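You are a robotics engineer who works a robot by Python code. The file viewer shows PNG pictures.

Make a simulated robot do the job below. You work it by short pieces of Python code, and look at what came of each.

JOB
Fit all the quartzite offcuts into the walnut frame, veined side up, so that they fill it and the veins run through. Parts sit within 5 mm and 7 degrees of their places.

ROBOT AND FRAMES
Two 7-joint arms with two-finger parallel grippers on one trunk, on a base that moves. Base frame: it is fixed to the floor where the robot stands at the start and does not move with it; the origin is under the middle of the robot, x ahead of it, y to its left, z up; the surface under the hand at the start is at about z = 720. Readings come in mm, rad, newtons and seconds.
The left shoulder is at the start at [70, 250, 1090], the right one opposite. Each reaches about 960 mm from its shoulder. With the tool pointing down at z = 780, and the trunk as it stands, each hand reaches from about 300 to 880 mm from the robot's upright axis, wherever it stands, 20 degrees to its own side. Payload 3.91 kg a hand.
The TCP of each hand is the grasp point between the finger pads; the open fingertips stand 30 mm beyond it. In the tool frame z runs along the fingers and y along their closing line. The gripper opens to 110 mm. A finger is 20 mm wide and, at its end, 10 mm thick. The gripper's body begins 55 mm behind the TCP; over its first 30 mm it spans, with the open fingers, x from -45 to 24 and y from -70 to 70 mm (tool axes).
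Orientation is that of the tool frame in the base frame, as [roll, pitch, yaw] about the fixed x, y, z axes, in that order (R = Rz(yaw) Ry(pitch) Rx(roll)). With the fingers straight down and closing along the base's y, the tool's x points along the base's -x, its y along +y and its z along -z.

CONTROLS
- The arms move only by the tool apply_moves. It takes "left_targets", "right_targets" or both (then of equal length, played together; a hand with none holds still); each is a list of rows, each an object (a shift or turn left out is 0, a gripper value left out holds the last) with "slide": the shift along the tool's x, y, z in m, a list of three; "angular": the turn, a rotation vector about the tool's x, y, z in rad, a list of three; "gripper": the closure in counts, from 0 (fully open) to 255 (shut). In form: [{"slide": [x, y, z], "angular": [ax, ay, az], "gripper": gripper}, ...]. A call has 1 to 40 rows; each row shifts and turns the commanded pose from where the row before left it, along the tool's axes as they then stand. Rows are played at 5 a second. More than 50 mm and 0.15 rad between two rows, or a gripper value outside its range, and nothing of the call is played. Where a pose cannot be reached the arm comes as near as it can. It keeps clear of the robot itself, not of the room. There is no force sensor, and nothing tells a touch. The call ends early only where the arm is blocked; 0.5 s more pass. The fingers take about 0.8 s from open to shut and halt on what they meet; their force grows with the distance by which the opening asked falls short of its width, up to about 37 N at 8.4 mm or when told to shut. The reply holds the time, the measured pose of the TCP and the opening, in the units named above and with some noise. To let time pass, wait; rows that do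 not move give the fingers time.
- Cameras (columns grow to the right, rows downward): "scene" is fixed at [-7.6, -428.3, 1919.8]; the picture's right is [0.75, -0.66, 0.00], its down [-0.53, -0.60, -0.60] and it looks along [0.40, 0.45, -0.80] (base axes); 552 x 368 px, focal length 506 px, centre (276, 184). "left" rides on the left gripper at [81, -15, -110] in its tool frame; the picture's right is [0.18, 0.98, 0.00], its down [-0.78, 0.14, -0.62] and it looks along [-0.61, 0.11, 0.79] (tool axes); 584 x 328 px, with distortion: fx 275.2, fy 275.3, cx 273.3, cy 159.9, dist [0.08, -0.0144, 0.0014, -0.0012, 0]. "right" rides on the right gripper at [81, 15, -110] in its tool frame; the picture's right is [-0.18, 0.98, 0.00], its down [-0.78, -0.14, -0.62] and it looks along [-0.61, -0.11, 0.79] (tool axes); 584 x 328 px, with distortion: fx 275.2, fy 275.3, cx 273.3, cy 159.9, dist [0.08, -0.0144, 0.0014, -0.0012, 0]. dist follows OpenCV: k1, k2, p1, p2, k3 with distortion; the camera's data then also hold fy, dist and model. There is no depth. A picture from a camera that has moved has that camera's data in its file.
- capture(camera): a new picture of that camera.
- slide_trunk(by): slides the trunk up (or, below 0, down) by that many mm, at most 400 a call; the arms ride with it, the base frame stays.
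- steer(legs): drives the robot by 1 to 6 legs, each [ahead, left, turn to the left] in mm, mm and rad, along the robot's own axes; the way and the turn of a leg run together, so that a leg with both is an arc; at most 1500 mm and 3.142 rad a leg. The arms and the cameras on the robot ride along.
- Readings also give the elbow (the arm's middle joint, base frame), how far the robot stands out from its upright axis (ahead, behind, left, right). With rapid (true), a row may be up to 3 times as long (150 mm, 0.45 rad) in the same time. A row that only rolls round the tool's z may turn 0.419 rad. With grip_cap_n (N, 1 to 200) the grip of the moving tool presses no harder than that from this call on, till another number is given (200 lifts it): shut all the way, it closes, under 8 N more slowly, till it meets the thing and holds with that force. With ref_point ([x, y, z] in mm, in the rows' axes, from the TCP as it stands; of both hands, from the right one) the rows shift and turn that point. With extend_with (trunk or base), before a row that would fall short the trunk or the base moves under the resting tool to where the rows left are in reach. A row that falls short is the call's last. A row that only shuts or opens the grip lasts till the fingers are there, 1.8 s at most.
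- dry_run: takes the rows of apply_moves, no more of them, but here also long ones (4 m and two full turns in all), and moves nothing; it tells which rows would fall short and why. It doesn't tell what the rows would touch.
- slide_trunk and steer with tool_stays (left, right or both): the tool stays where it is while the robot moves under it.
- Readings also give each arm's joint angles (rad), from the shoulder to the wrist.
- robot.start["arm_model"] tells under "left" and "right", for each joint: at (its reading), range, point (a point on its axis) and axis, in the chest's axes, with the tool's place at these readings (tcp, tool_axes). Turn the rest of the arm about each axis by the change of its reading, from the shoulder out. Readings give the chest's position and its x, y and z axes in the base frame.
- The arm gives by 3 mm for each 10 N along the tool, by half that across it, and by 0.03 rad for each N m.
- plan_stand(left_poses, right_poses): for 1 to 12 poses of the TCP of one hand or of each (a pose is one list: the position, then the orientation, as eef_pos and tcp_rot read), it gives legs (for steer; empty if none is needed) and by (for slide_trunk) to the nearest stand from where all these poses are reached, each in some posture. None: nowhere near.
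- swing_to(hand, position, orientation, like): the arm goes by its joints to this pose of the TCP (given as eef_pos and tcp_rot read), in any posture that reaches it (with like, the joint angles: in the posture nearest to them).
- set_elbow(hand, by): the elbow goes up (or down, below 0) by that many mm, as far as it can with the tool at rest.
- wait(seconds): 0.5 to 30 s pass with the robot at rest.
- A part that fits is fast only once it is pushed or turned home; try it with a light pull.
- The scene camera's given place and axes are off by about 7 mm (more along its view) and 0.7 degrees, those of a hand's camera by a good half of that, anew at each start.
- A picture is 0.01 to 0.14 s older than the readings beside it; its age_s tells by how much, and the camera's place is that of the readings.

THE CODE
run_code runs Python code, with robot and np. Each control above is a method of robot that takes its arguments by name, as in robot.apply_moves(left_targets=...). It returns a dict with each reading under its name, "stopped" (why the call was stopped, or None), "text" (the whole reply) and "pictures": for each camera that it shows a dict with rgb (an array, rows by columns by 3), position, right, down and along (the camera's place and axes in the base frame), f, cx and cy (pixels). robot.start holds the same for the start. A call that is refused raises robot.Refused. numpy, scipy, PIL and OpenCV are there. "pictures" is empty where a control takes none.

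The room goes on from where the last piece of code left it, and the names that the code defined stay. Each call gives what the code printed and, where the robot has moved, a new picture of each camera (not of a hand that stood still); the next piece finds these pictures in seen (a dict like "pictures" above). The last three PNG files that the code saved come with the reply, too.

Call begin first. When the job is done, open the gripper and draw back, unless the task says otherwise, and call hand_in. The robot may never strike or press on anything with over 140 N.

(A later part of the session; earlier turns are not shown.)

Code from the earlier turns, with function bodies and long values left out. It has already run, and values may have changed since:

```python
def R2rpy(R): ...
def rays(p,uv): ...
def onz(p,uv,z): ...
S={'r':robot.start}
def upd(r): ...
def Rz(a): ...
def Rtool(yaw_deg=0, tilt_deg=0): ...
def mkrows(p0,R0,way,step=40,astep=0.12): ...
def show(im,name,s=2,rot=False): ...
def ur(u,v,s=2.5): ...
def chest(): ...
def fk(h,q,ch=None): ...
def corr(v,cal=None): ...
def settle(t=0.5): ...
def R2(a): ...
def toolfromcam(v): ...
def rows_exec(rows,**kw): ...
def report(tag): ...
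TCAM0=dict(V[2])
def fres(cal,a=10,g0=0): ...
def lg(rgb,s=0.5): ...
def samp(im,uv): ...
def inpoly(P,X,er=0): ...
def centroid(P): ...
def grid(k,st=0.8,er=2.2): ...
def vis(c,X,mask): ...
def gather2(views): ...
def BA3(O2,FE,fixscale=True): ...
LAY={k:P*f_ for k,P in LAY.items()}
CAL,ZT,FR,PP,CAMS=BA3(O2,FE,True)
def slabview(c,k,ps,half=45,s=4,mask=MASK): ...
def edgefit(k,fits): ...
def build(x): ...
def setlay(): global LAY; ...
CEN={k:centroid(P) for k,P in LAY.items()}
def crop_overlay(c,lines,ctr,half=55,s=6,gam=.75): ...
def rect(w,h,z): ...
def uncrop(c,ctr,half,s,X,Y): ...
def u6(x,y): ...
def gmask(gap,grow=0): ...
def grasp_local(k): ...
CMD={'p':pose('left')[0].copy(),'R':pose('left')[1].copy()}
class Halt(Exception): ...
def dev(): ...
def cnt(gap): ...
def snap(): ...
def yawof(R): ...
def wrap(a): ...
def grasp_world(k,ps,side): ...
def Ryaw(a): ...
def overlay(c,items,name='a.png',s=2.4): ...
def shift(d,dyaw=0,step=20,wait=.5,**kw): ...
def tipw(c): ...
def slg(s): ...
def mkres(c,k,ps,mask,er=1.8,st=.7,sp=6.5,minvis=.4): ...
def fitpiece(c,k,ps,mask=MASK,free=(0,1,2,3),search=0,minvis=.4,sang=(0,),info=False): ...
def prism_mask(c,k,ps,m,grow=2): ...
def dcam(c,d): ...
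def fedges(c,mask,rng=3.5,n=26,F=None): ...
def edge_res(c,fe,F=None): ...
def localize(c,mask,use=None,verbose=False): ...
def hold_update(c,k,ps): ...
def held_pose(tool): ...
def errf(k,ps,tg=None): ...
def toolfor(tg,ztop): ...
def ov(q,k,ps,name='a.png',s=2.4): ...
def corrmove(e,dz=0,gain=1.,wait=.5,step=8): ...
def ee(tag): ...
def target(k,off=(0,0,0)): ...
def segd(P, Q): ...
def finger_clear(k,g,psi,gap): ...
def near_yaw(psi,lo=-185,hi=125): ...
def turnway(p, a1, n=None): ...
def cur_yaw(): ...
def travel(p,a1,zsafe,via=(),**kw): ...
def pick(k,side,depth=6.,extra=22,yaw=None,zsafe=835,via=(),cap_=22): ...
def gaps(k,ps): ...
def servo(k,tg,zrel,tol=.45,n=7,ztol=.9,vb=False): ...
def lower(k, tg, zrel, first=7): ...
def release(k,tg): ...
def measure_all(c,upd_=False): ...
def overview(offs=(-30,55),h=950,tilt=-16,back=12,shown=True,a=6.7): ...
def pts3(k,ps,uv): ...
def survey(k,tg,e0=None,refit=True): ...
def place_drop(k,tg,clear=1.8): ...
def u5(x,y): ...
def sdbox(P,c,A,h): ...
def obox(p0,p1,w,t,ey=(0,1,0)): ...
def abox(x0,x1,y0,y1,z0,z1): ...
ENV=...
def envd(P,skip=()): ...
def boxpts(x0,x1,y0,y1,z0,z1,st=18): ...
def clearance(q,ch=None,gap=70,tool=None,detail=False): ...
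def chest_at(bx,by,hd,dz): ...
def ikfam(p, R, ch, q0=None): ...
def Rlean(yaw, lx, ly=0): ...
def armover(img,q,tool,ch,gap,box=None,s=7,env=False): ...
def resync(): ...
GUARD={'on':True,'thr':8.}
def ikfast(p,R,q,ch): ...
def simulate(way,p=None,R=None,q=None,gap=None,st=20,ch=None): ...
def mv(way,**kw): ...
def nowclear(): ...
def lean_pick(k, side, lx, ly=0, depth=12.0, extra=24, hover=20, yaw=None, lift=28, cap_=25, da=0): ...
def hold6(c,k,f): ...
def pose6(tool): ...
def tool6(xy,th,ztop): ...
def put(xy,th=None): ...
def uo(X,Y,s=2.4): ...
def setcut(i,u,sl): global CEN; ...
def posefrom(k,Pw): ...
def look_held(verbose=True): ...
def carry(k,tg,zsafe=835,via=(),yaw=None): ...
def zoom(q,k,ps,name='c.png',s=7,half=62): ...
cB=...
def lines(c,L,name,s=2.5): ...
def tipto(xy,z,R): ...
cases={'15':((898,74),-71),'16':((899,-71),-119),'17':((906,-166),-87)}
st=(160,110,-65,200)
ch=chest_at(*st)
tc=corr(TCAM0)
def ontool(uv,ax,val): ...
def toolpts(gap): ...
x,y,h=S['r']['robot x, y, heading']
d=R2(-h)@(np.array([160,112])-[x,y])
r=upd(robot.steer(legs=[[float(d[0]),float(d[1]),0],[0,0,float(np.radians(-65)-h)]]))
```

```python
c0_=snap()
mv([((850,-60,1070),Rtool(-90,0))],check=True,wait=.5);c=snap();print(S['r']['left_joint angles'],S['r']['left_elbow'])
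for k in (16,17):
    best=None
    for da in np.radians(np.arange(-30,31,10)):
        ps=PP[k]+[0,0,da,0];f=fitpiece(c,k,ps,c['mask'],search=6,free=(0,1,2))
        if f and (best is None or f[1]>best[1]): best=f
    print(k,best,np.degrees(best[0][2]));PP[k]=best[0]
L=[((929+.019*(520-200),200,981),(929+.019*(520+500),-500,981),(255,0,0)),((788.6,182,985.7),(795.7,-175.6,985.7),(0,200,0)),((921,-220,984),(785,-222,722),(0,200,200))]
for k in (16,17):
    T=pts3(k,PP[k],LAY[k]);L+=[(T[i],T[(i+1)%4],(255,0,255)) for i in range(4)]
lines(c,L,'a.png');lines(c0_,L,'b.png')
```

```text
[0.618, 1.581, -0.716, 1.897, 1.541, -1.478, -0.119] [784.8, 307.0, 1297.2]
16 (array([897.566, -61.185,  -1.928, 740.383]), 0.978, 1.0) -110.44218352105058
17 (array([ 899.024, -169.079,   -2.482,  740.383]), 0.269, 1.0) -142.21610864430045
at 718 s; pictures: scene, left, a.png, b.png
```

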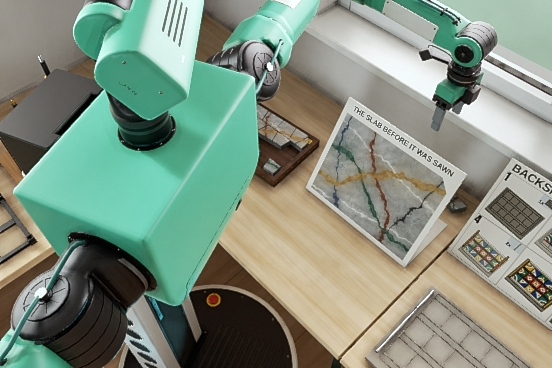

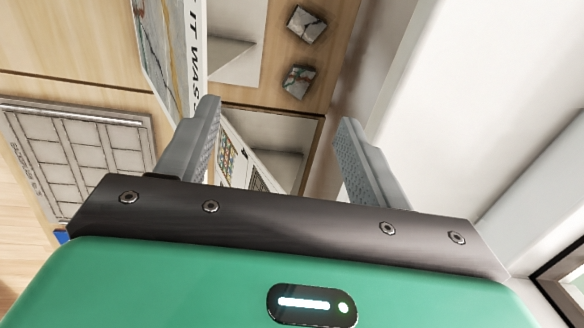

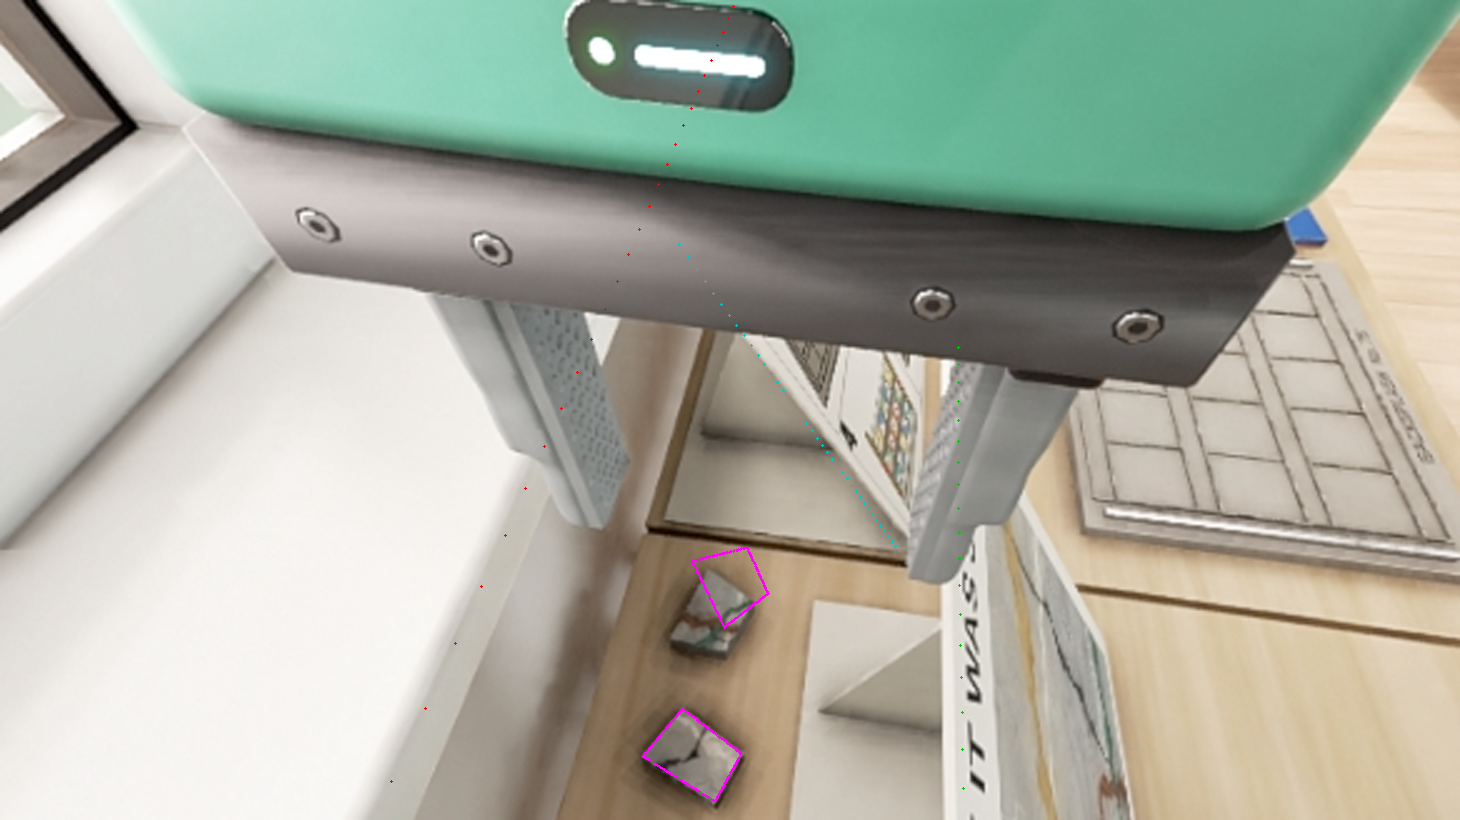

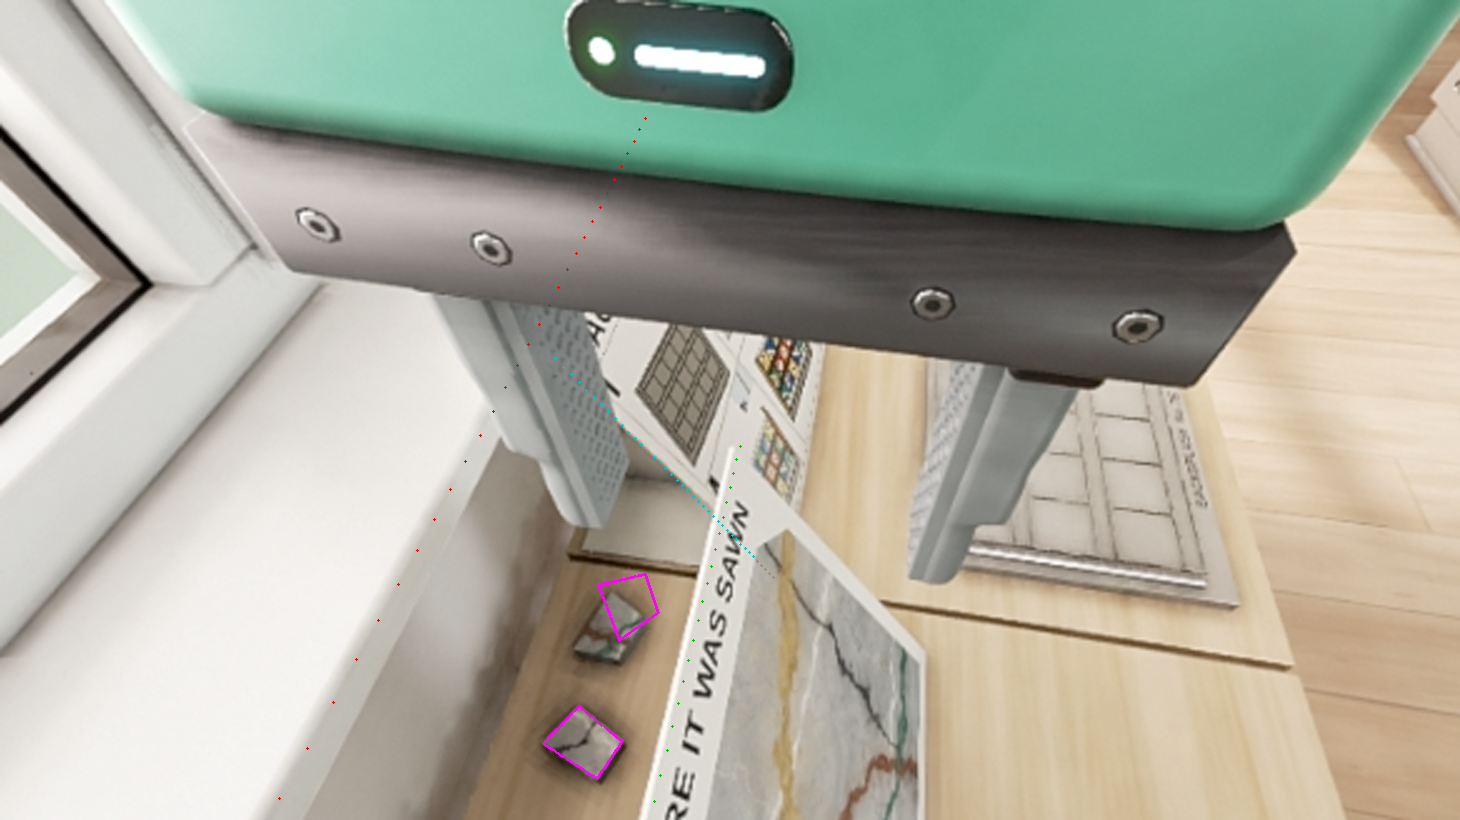

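```python
ENV['board']=obox((646,0,722),(797,3,986),366,10,(-.0197,1,0))
Pw=onz(c,[ur(756,608),ur(724,649),ur(671,638),ur(708,571)],ZT);print(Pw);ps,sc_,res=posefrom(17,Pw);print(ps,sc_,res)
f=fitpiece(c,17,ps,c['mask'],search=3,sang=(-.1,0,.1),free=(0,1,2));print(f,np.degrees(f[0][2]));PP[17]=f[0]
GMODE={}
_gl=grasp_local
def grasp_local(k):
    if GMODE.get(k)!='u': return _gl(k)
    P=LAY[k];l=P[0]-P[3];r_=P[1]-P[2];a=(np.arctan2(l[1],l[0])+np.arctan2(r_[1],r_[0]))/2;e=np.array([np.cos(a),np.sin(a)]);n=np.array([-e[1],e[0]]);c=CEN[k]
    hit=lambda p,d:np.linalg.solve(np.c_[n,-d],p-c)[0]
    t,b=hit(P[0],l),hit(P[1],r_);return c+n*(t+b)/2,a,t-b,None
GMODE.update({15:'u',16:'u'})
for k in (15,16,17):
    for side in (1,-1):
        g,psi,w=grasp_world(k,PP[k],side);print(k,side,g.round(),round(near_yaw(psi)),round(w))
mv([((800,330,1070),Rtool(-80,0))],check=True);cur_yaw();print(S['r']['left_joint angles'],S['r']['left_elbow'])
mv([((815,330,900),Rtool(-80,0)),((845,320,800),Rlean(-80,2,0))],check=True);print(S['r']['left_joint angles'],S['r']['left_elbow'],nowclear())
```

```text
[[ 878.718 -153.699  740.383]
 [ 893.849 -123.428  740.383]
 [ 929.421 -124.537  740.383]
 [ 916.661 -174.045  740.383]]
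[ 905.589 -144.552    2.861  740.383] 0.974 2.8
(array([ 906.508, -145.38 ,    2.891,  740.383]), 0.954, 1.0) 165.6378626971412
15 1 [897.  73. 740.] -71 51
15 -1 [897.  73. 740.] 109 51
16 1 [897. -61. 740.] 65 47
16 -1 [897. -61. 740.] -115 47
17 1 [ 905. -145.  740.] -106 37
17 -1 [ 905. -145.  740.] 74 37
[0.834, 2.498, -1.641, 2.086, 1.902, -0.85, -0.824] [553.3, 467.7, 1500.1]
[0.939, 1.847, -2.201, 1.674, 1.682, -0.302, -0.559] [736.1, 394.5, 1339.4] [(36.5, 'drum', 'sill'), (47.2, 'body', 'sill'), (51.8, 'flange', 'sill'), (57.9, 'fore', 'sill')]
at 723 s; pictures: scene, left
```

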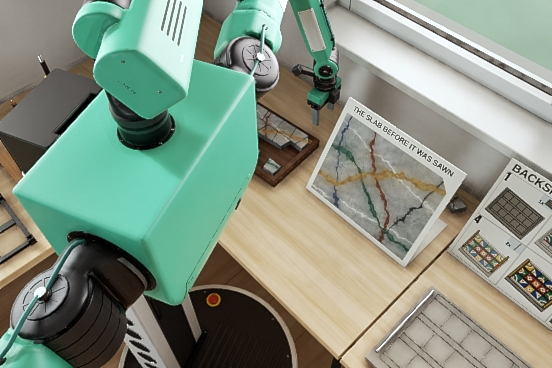

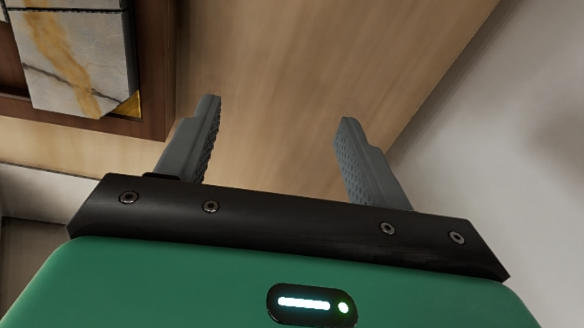

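```python
GUARD['thr']=10.
def bestx(y,z,R,xs=np.arange(850,912,3)):
    ch=chest();q=S['r']['left_joint angles'];gap=S['r']['left_finger_gap'];o=[]
    for x in xs:
        p=np.array([x,y,z],float);qq,e=ikfast(p,R,q,ch);o.append((clearance(qq,ch,gap,(p,R)),x))
    return max(o)
def corridor(y1,z,R,dy=45,xs=np.arange(850,912,3)):
    y0=CMD['p'][1];n=max(1,int(np.ceil(abs(y1-y0)/dy)))
    for y in np.linspace(y0,y1,n+1)[1:]:
        cl,x=bestx(y,z,R,xs)
        if y>270: x=min(x,865)
        mv([(np.array([x,y,z],float),R)],step=12,astep=.06,check=True)
        nc=nowclear();print(round(y),x,nc[:2],np.round(S['r']['left_joint angles'],2),dev()[0])
        if nc[0][0]<12: raise Halt('tight')
    cur_yaw()
rows_exec([{'gripper':cnt(72)}])
corridor(130,795,Rlean(-75,6,2))
```

```text
282 850 [(42.6, 'drum', 'board'), (49.7, 'drum', 'sill')] [ 0.91  1.8  -2.13  1.72  1.23 -0.35  0.01] [4.  0.8 1.8]
244 874 [(24.6, 'drum', 'board'), (25.3, 'drum', 'sill')] [ 0.92  1.75 -2.05  1.68  1.32 -0.43 -0.04] [ 2.9 -0.2  0.3]
206 880 [(21.2, 'drum', 'sill'), (22.0, 'fore', 'board')] [ 0.93  1.71 -2.    1.69  1.29 -0.5   0.01] [0.9 1.6 1.9]
168 886 [(16.7, 'drum', 'sill'), (17.6, 'drum', 'board')] [ 0.95  1.66 -1.96  1.68  1.29 -0.56  0.04] [2.  0.5 0.4]
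130 886 [(18.1, 'drum', 'board'), (18.6, 'drum', 'sill')] [ 0.96  1.61 -1.91  1.68  1.27 -0.63  0.09] [0.7 1.7 1.6]
at 729 s; pictures: scene, left
```

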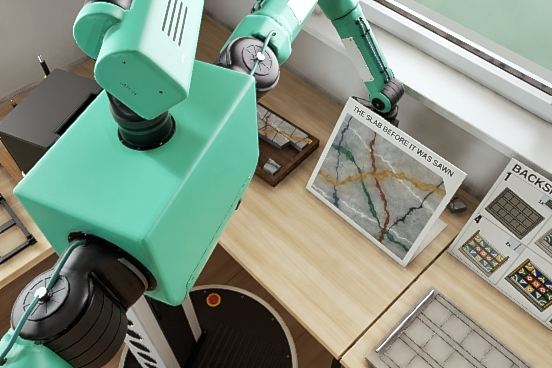

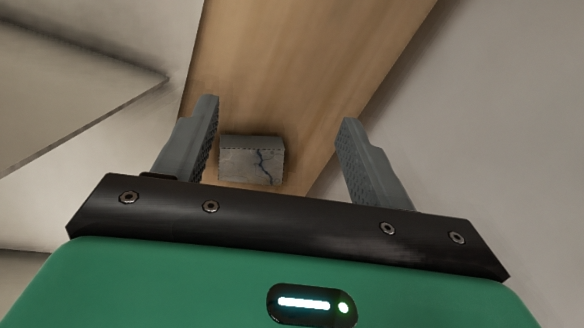

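```python
CMD['p']+=np.array([1.3,.8,1.2])
lean_pick(15,1,8,2,depth=11,extra=22,lift=24);print(nowclear(),S['r']['left_joint angles'])
```

```text
hover [(19.5, 'drum', 'board'), (19.6, 'drum', 'sill'), (22.3, 'fore', 'board'), (24.5, 'flange', 'sill')]
  before closing [-0.2 -0.4 -0.2] [(13.8, 'fing', 'foot'), (15.0, 'fore', 'board'), (19.1, 'drum', 'board'), (24.6, 'drum', 'sill')]
  gap 53.5 w 51.2
  held ncc (0.973, 0.97) p [ 0.  2. 18.] tilt [-0.4 -0.2] gap 53.5
[(19.1, 'drum', 'board'), (20.4, 'fore', 'board'), (20.5, 'drum', 'sill'), (26.7, 'flange', 'sill')] [1.023, 1.484, -1.936, 1.616, 1.197, -0.681, 0.291]
at 737 s; pictures: scene, left, b.png, a.png
```

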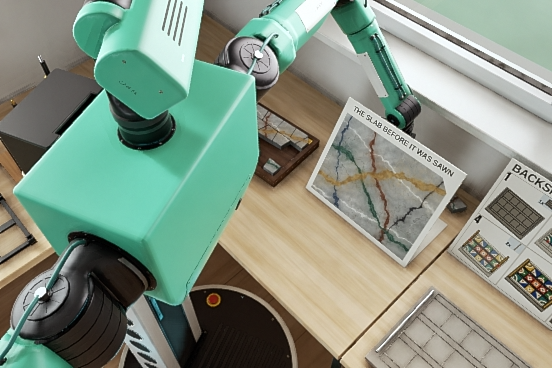

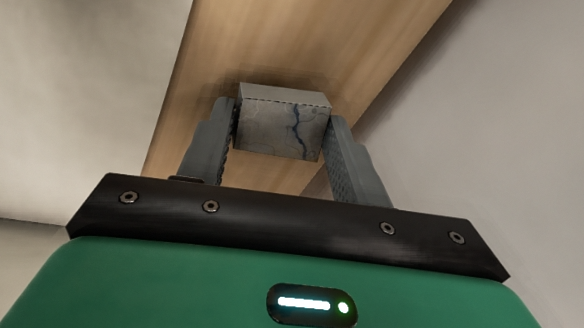

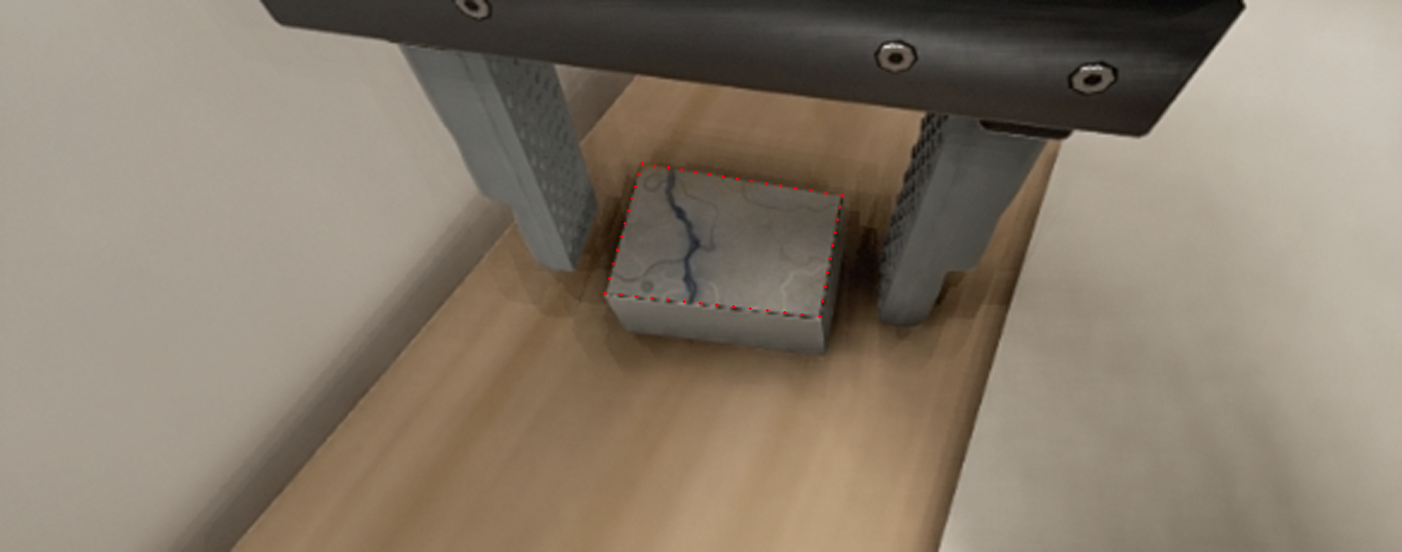

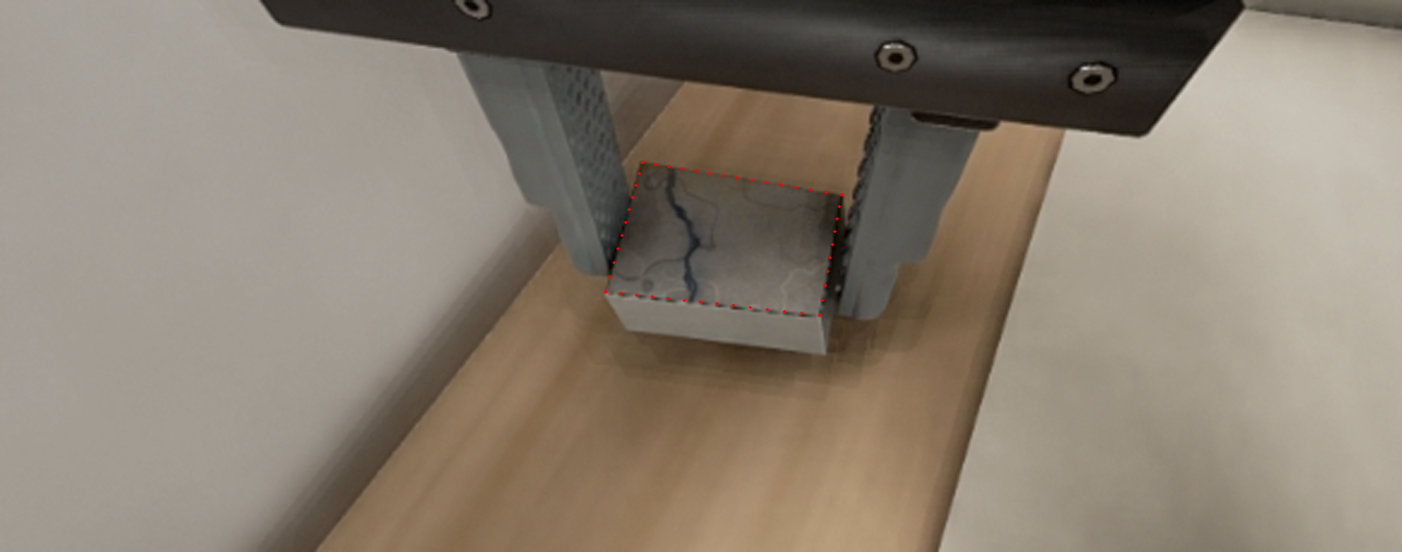

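```python
Rh=CMD['R'].copy()
corridor(300,CMD['p'][2]+8,Rh)
mv([(np.array([835,420,CMD['p'][2]]),None)],step=15,check=True)
put((824,480));print(S['r']['left_joint angles'],S['r']['left_elbow'])
```

```text
110 892 [(17.9, 'drum', 'board'), (20.3, 'drum', 'sill')] [ 1.    1.56 -1.94  1.66  1.19 -0.64  0.26] [ 1.8 -1.2 -0.8]
148 892 [(17.6, 'drum', 'board'), (19.2, 'drum', 'sill')] [ 0.96  1.61 -1.96  1.66  1.2  -0.58  0.22] [ 1.8 -1.  -1.2]
186 889 [(19.4, 'fore', 'board'), (20.8, 'drum', 'sill')] [ 0.92  1.66 -1.98  1.67  1.2  -0.51  0.19] [ 0.9 -0.6 -1.2]
224 886 [(22.0, 'drum', 'board'), (22.3, 'drum', 'sill')] [ 0.9   1.71 -2.02  1.67  1.22 -0.44  0.15] [ 0.8 -0.2 -1.6]
Traceback (most recent call last):
  File "code89", line 3, in <module>
    corridor(300,CMD['p'][2]+8,Rh)
    ~~~~~~~~^^^^^^^^^^^^^^^^^^^^^^
  File "code87", line 13, in corridor
    mv([(np.array([x,y,z],float),R)],step=12,astep=.06,check=True)
    ~~^^^^^^^^^^^^^^^^^^^^^^^^^^^^^^^^^^^^^^^^^^^^^^^^^^^^^^^^^^^^
  File "code65", line 22, in mv
    if w_[0]<GUARD['thr']: raise Halt(f'clearance {w_}')
                           ^^^^^^^^^^^^^^^^^^^^^^^^^^^^^
Halt: clearance (9.6, 'drum', 'board', array([874., 237., 789.]))
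at 742 s; pictures: scene, left
```

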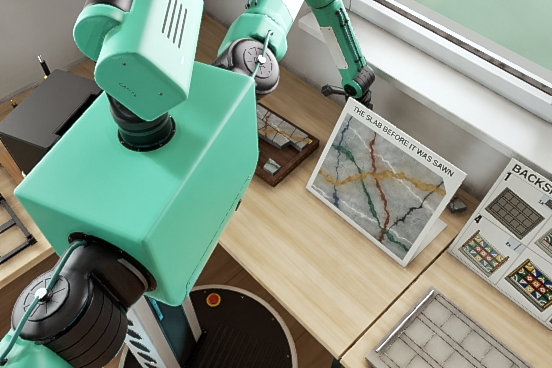

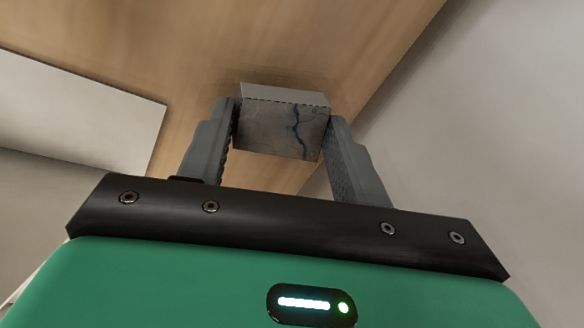

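```python
def corridor(y1,z,R,dy=45):
    y0=CMD['p'][1];n=max(1,int(np.ceil(abs(y1-y0)/dy)));xc=862+190*R[0,2]
    for y in np.linspace(y0,y1,n+1)[1:]:
        cl,x=bestx(min(y,190),z,R,xc+np.arange(-6,16,2))
        mv([(np.array([x,y,z],float),R)],step=12,astep=.06,check=True)
        nc=nowclear();print(round(y),round(x),nc[:2],np.round(S['r']['left_joint angles'],2),dev()[0])
        if nc[0][0]<12: raise Halt('tight')
    cur_yaw()
mv([(np.array([884,280,CMD['p'][2]]),None),(np.array([835,420,CMD['p'][2]]),None)],step=15,check=True)
put((824,480));print(S['r']['left_joint angles'],S['r']['left_elbow'])
```

```text
held ncc (0.979, 0.97) p [-0.   2.  18.1] tilt [-0.7 -0.4] gap 53.5
  releasing at 2.4 [0.2 0.2]
  staged 15 (array([826.898, 477.67 ,   1.841, 739.504]), 0.99, 1.0) 105.50106922020954
[0.351, 1.735, -2.185, 1.543, 1.452, 0.288, -0.04] [769.1, 346.8, 1336.7]
at 753 s; pictures: scene, left, a.png
```

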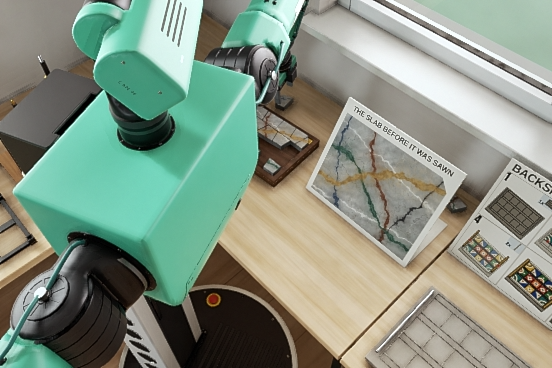

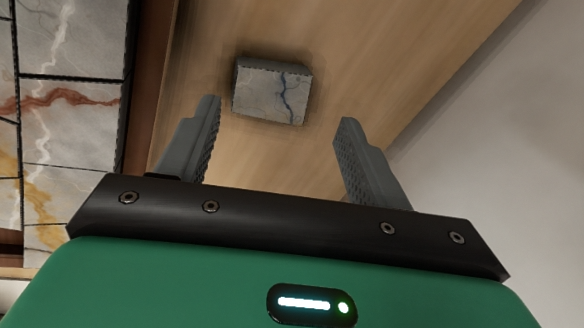

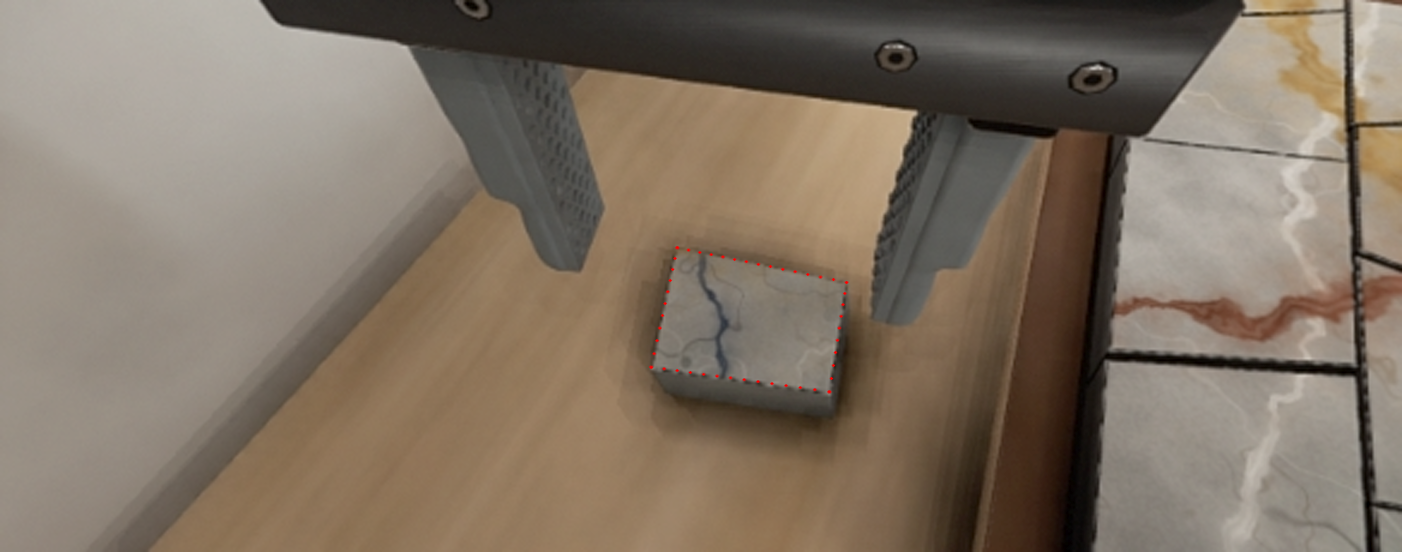

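```python
R_=Rlean(-95,7,2)
mv([(np.array([835,420,800.]),None),(np.array([876,290,792.]),R_)],step=15,astep=.06,check=True);print(nowclear(),S['r']['left_joint angles'],S['r']['left_elbow'])
corridor(-20,790,R_)
```

```text
[(25.8, 'drum', 'sill'), (35.0, 'flange', 'sill'), (40.2, 'body', 'sill'), (41.2, 'fore', 'sill')] [-0.761, 1.81, -0.822, 1.641, 2.349, 0.038, -1.14] [799.8, 259.8, 1342.7]
246 889 [(12.4, 'drum', 'sill'), (22.9, 'flange', 'sill')] [-1.01  1.89 -0.57  1.63  2.4   0.03 -1.08] [ 2.1 -1.4 -1.6]
201 889 [(12.2, 'drum', 'sill'), (12.6, 'drum', 'board')] [-1.14  2.   -0.46  1.66  2.45  0.05 -1.02] [1.6 0.6 0.2]
Traceback (most recent call last):
  File "code91", line 4, in <module>
    corridor(-20,790,R_)
    ~~~~~~~~^^^^^^^^^^^^
  File "code90", line 6, in corridor
    mv([(np.array([x,y,z],float),R)],step=12,astep=.06,check=True)
    ~~^^^^^^^^^^^^^^^^^^^^^^^^^^^^^^^^^^^^^^^^^^^^^^^^^^^^^^^^^^^^
  File "code65", line 23, in mv
    _mv(way,**kw)
    ~~~^^^^^^^^^^
  File "code41", line 8, in mv
    if 'every row' not in t: raise Halt(t)
                             ^^^^^^^^^^^^^
Halt: left hand would fall short: row 1 (row 1: joint 1, 5 at its end (1 is at the shoulder); short by 23.0 mm and 0.0 rad; another posture of the arm reaches the last pose; with extend_with the robot looks for a place from which the rows are in reach)
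at 759 s; pictures: scene, left
```

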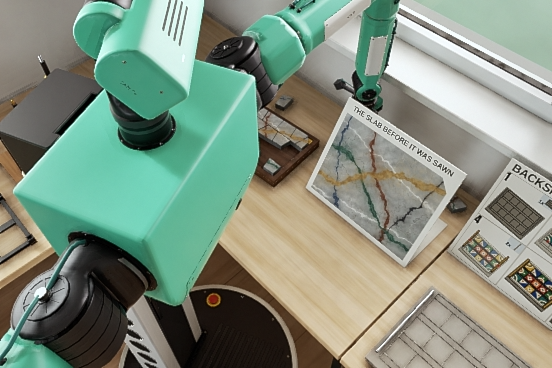

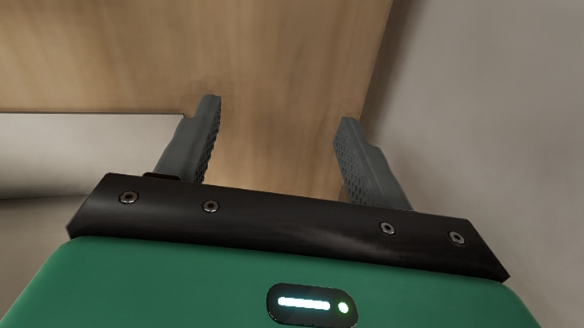

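```python
GUARD['thr']=9.
for p in [(888,245,790),(880,290,792),(835,340,805)]:
    mv([(np.array(p,float),None)],step=12,check=True);print(nowclear()[:2],S['r']['left_joint angles'],S['r']['left_elbow'])
GUARD['thr']=10.
for w_ in [((800,340,880),Rlean(-90,3,8)),((740,330,1000),Rlean(-90,0,8))]:
    print(robot.dry_run(left_targets=mkrows(CMD['p'],CMD['R'],[w_],3000,1.5))['text'])
    mv([w_],step=20,astep=.06,check=True);print(nowclear()[:2],S['r']['left_joint angles'],S['r']['left_elbow'])
```

```text
[(12.9, 'drum', 'sill'), (24.1, 'flange', 'sill')] [-1.004, 1.894, -0.579, 1.637, 2.361, 0.031, -1.044] [808.5, 217.3, 1345.3]
[(20.5, 'drum', 'sill'), (31.0, 'flange', 'sill')] [-0.738, 1.81, -0.834, 1.634, 2.264, 0.024, -1.058] [800.4, 262.7, 1344.6]
[(58.4, 'body', 'sill'), (63.7, 'drum', 'sill')] [-0.473, 1.817, -1.204, 1.742, 2.138, 0.15, -0.993] [791.9, 282.6, 1361.1]
every row is in reach
[(78.9, 'body', 'sill'), (81.2, 'fing', 'sill')] [-0.497, 2.03, -1.25, 1.955, 2.206, 0.11, -0.927] [785.4, 235.1, 1429.5]
every row is in reach
[(108.9, 'body', 'board'), (133.5, 'fing', 'board')] [-0.12, 2.33, -1.529, 2.243, 2.147, -0.047, -0.983] [704.7, 254.9, 1552.2]
at 766 s; pictures: scene, left
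```

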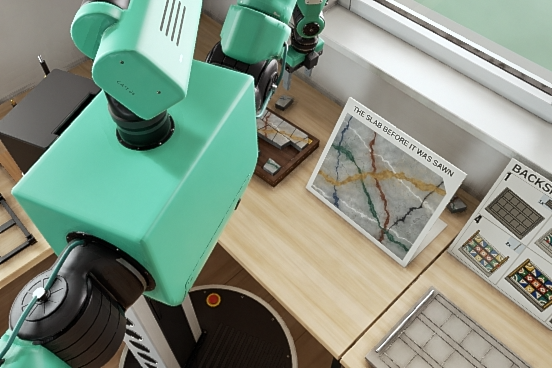

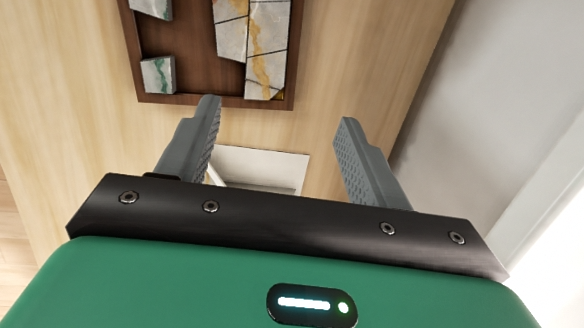

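```python
mv([((770,330,1080),Rtool(-85,0))],step=25,astep=.06,check=True);q0=np.array(S['r']['left_joint angles']);print(q0,S['r']['left_elbow'])
pT=np.array([790,330,1080.]);q1,e=ikfast(pT,Rtool(-85,0),[0.9,2.4,-1.641,2.086,1.85,-0.95,-0.824],chest());print(q1,e)
print([(fk('left',q0+(q1-q0)*t)[0].round().tolist(),round(clearance(q0+(q1-q0)*t))) for t in np.linspace(0,1,6)])
r=upd(robot.swing_to(hand='left',position=[float(v) for v in pT],orientation=[float(v) for v in R2rpy(Rtool(-85,0))],like=[float(v) for v in q1]));print(r['stopped'],r['left_joint angles'],r['left_elbow'])
settle(.5);CMD['p']=pT.copy();CMD['R']=Rtool(-85,0);cur_yaw();print(dev())
```

```text
[ 0.421  2.543 -1.63   2.169  2.272 -0.517 -1.18 ] [577.9, 372.0, 1588.5]
[ 0.919  2.525 -1.634  2.112  1.847 -0.933 -0.872] 0.00999859478574627
[([769.0, 331.0, 1083.0], 135), ([771.0, 328.0, 1082.0], 134), ([773.0, 327.0, 1081.0], 131), ([778.0, 327.0, 1081.0], 127), ([783.0, 328.0, 1080.0], 122), ([790.0, 330.0, 1080.0], 116)]
None [0.909, 2.531, -1.637, 2.115, 1.852, -0.922, -0.88] [536.5, 483.7, 1490.6]
(array([-0.2,  1.2, -0.4]), array([0.11, 0.03, 0.05]))
at 770 s; pictures: scene, left
```

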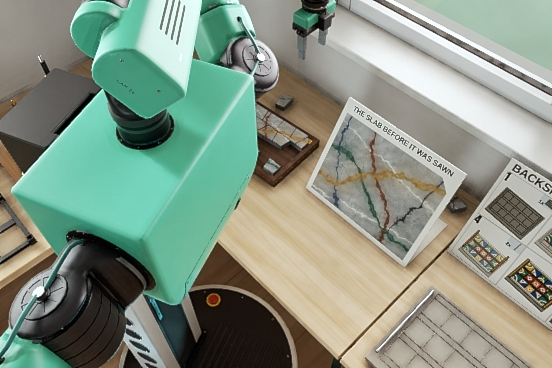

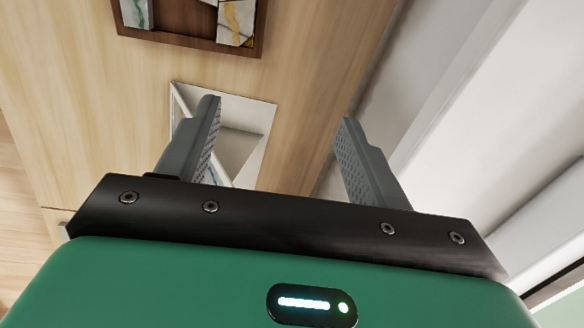

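```python
R_=Rlean(-92,7,3)
mv([((815,330,900),Rtool(-85,0)),((845,320,800),Rlean(-88,2,3))],step=25,check=True);print(S['r']['left_joint angles'],S['r']['left_elbow'],nowclear()[:2])
mv([(np.array([878,280,792.]),R_)],step=15,astep=.06,check=True);print(nowclear()[:2],S['r']['left_joint angles'],S['r']['left_elbow'])
corridor(-25,790,R_)
```

```text
[1.004, 1.855, -2.224, 1.691, 1.52, -0.382, -0.557] [730.6, 398.9, 1337.9] [(36.8, 'drum', 'sill'), (49.0, 'body', 'sill')]
[(23.2, 'drum', 'sill'), (33.1, 'flange', 'sill')] [1.0, 1.778, -2.173, 1.658, 1.306, -0.394, -0.37] [749.1, 374.4, 1321.8]
236 885 [(18.2, 'drum', 'sill'), (27.0, 'flange', 'sill')] [ 1.01  1.73 -2.12  1.66  1.28 -0.47 -0.3 ] [ 0.4 -1.5 -0.4]
193 885 [(19.3, 'fore', 'board'), (20.7, 'drum', 'sill')] [ 1.02  1.68 -2.07  1.67  1.24 -0.54 -0.23] [ 0.8 -1.1 -1.5]
149 889 [(17.5, 'drum', 'board'), (18.5, 'drum', 'sill')] [ 1.04  1.62 -2.02  1.67  1.23 -0.61 -0.18] [-1.2  0.5  1.3]
106 891 [(18.1, 'drum', 'sill'), (19.8, 'drum', 'board')] [ 1.05  1.55 -1.98  1.66  1.23 -0.68 -0.14] [-1.4 -0.5 -1.4]
62 891 [(19.5, 'drum', 'sill'), (20.1, 'drum', 'board')] [ 1.07  1.48 -1.95  1.62  1.24 -0.73 -0.1 ] [-0.6 -1.2 -0.7]
19 891 [(20.2, 'drum', 'board'), (20.7, 'drum', 'sill')] [ 1.18  1.4  -2.03  1.59  1.26 -0.77 -0.08] [-0.5  0.1 -0.2]
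-25 893 [(19.7, 'drum', 'sill'), (21.7, 'drum', 'board')] [ 1.19  1.32 -1.99  1.54  1.29 -0.82 -0.06] [-0.8 -1.3  2. ]
at 784 s; pictures: scene, left
```

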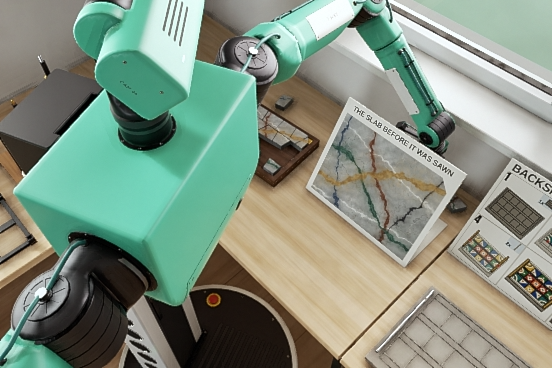

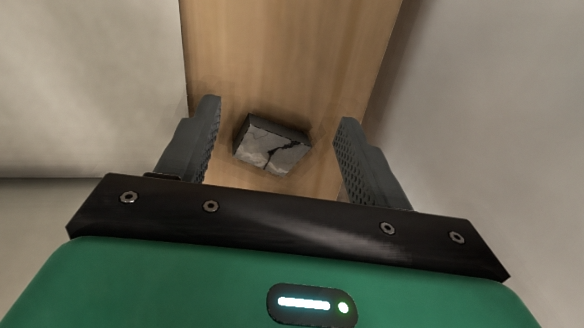

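```python
c=snap();f=fitpiece(c,16,PP[16],c['mask'],search=3,free=(0,1,2));print(f);PP[16]=f[0]
lean_pick(16,-1,7,2,depth=11,extra=22,lift=24,hover=17);print(nowclear(),S['r']['left_joint angles'])
```

```text
(array([898.587, -63.836,  -1.927, 740.383]), 0.985, 1.0)
hover [(16.9, 'cam', 'sill'), (20.0, 'drum', 'sill'), (21.5, 'drum', 'board'), (22.0, 'bracket', 'sill')]
  before closing [-0.4  0.1 -1. ] [(16.7, 'fing', 'foot'), (17.4, 'fore', 'board'), (20.4, 'drum', 'board'), (22.7, 'drum', 'sill')]
  gap 49.2 w 46.6
  held ncc (0.992, 0.97) p [ 1.6  1.  18.4] tilt [-0.2 -0.7] gap 49.2
[(19.8, 'drum', 'sill'), (20.0, 'cam', 'sill'), (22.0, 'drum', 'board'), (22.8, 'fore', 'board')] [1.192, 1.239, -1.99, 1.47, 1.326, -0.806, -0.461]
at 791 s; pictures: scene, left, b.png, a.png
```

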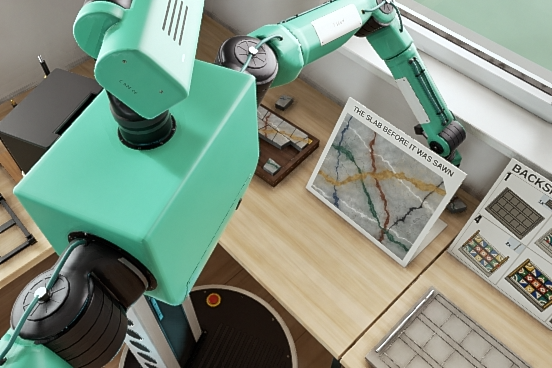

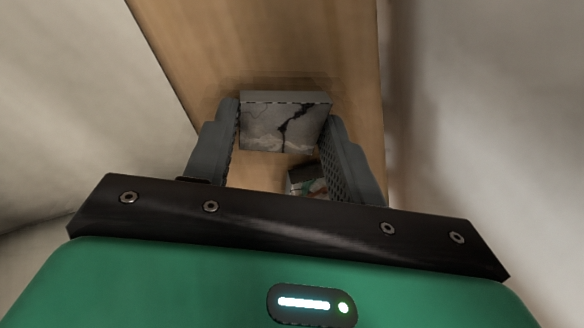

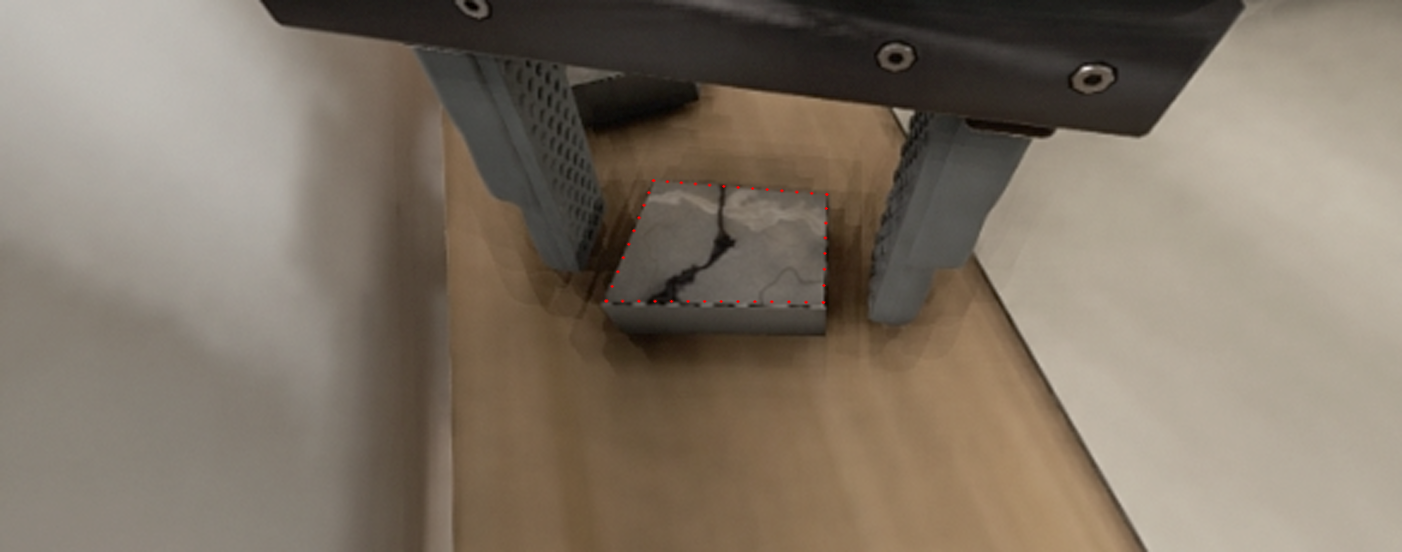

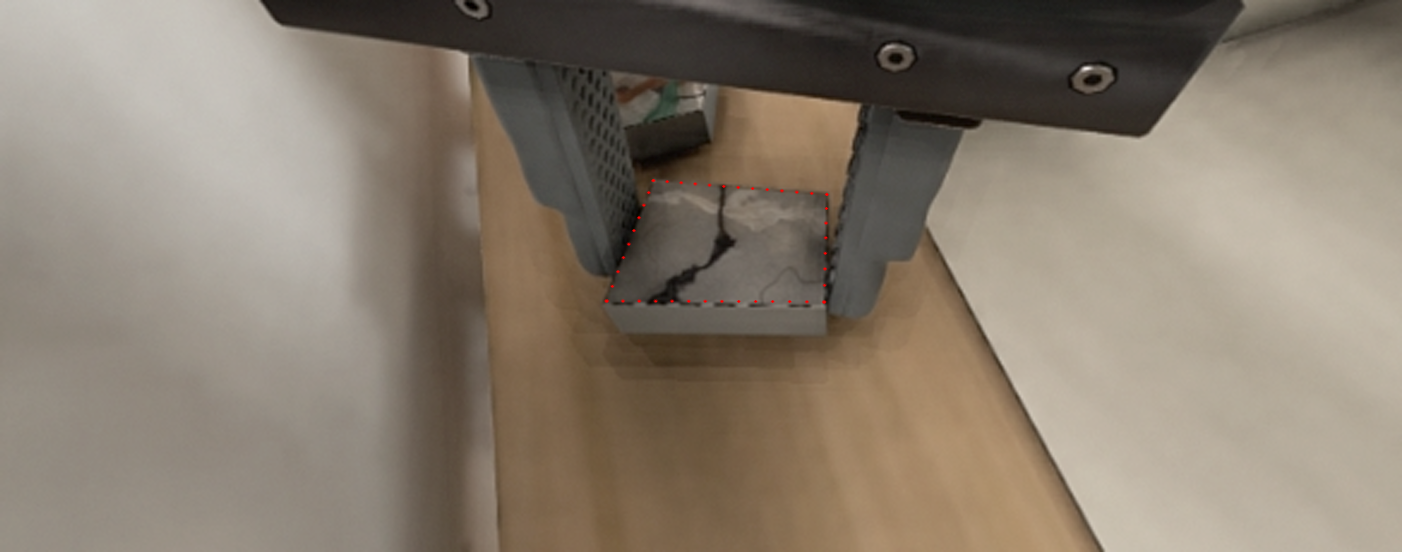

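```python
Rh=CMD['R'].copy();zc=CMD['p'][2]+4
corridor(255,zc,Rh)
mv([(np.array([878,285,zc]),None),(np.array([845,330,zc+3]),Rz(np.radians(50))@Rh)],step=12,astep=.07,check=True);print(S['r']['left_joint angles'],S['r']['left_elbow'])
put((830,385),np.radians(-110+70));print(S['r']['left_joint angles'],S['r']['left_elbow'])
```

```text
-22 891 [(17.4, 'cam', 'sill'), (19.5, 'drum', 'board')] [ 1.17  1.32 -1.99  1.54  1.28 -0.78 -0.46] [-1.4 -1.4  0. ]
18 889 [(17.9, 'drum', 'board'), (18.1, 'cam', 'sill')] [ 1.14  1.4  -2.    1.59  1.25 -0.75 -0.46] [-1.4 -1.1  1.5]
57 889 [(17.7, 'cam', 'sill'), (18.0, 'drum', 'board')] [ 1.11  1.47 -2.    1.63  1.24 -0.71 -0.49] [-1.1 -1.7  1. ]
97 889 [(17.3, 'cam', 'sill'), (17.7, 'drum', 'board')] [ 1.08  1.54 -2.01  1.65  1.23 -0.66 -0.52] [-0.4 -0.9  2.3]
136 889 [(17.0, 'cam', 'sill'), (17.5, 'drum', 'board')] [ 1.04  1.59 -2.02  1.66  1.23 -0.6  -0.56] [-2.3 -1.6  1.3]
176 889 [(16.6, 'cam', 'sill'), (17.2, 'drum', 'sill')] [ 1.01  1.66 -2.03  1.67  1.25 -0.54 -0.61] [-1.3 -2.8  1.8]
215 885 [(18.2, 'cam', 'sill'), (19.7, 'drum', 'sill')] [ 0.96  1.7  -2.06  1.67  1.26 -0.47 -0.65] [-1.8  0.   1.2]
255 885 [(16.9, 'drum', 'sill'), (17.8, 'cam', 'sill')] [ 0.98  1.75 -2.13  1.66  1.32 -0.4  -0.75] [-1.8 -0.8  1.6]
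[0.899, 1.805, -2.18, 1.681, 1.398, -0.375, 0.009] [743.9, 380.2, 1333.4]
  held ncc (0.991, 0.97) p [ 1.6  1.  18.5] tilt [ 1.1 -0.1] gap 49.2
  releasing at 1.4 [-0.2 -0.2]
  staged 16 (array([830.5  , 381.105,  -0.698, 741.122]), 0.994, 1.0) -40.0113448839535
[0.738, 1.829, -2.157, 1.655, 1.73, -0.25, 0.033] [745.0, 378.0, 1351.2]
at 812 s; pictures: scene, left, a.png
```

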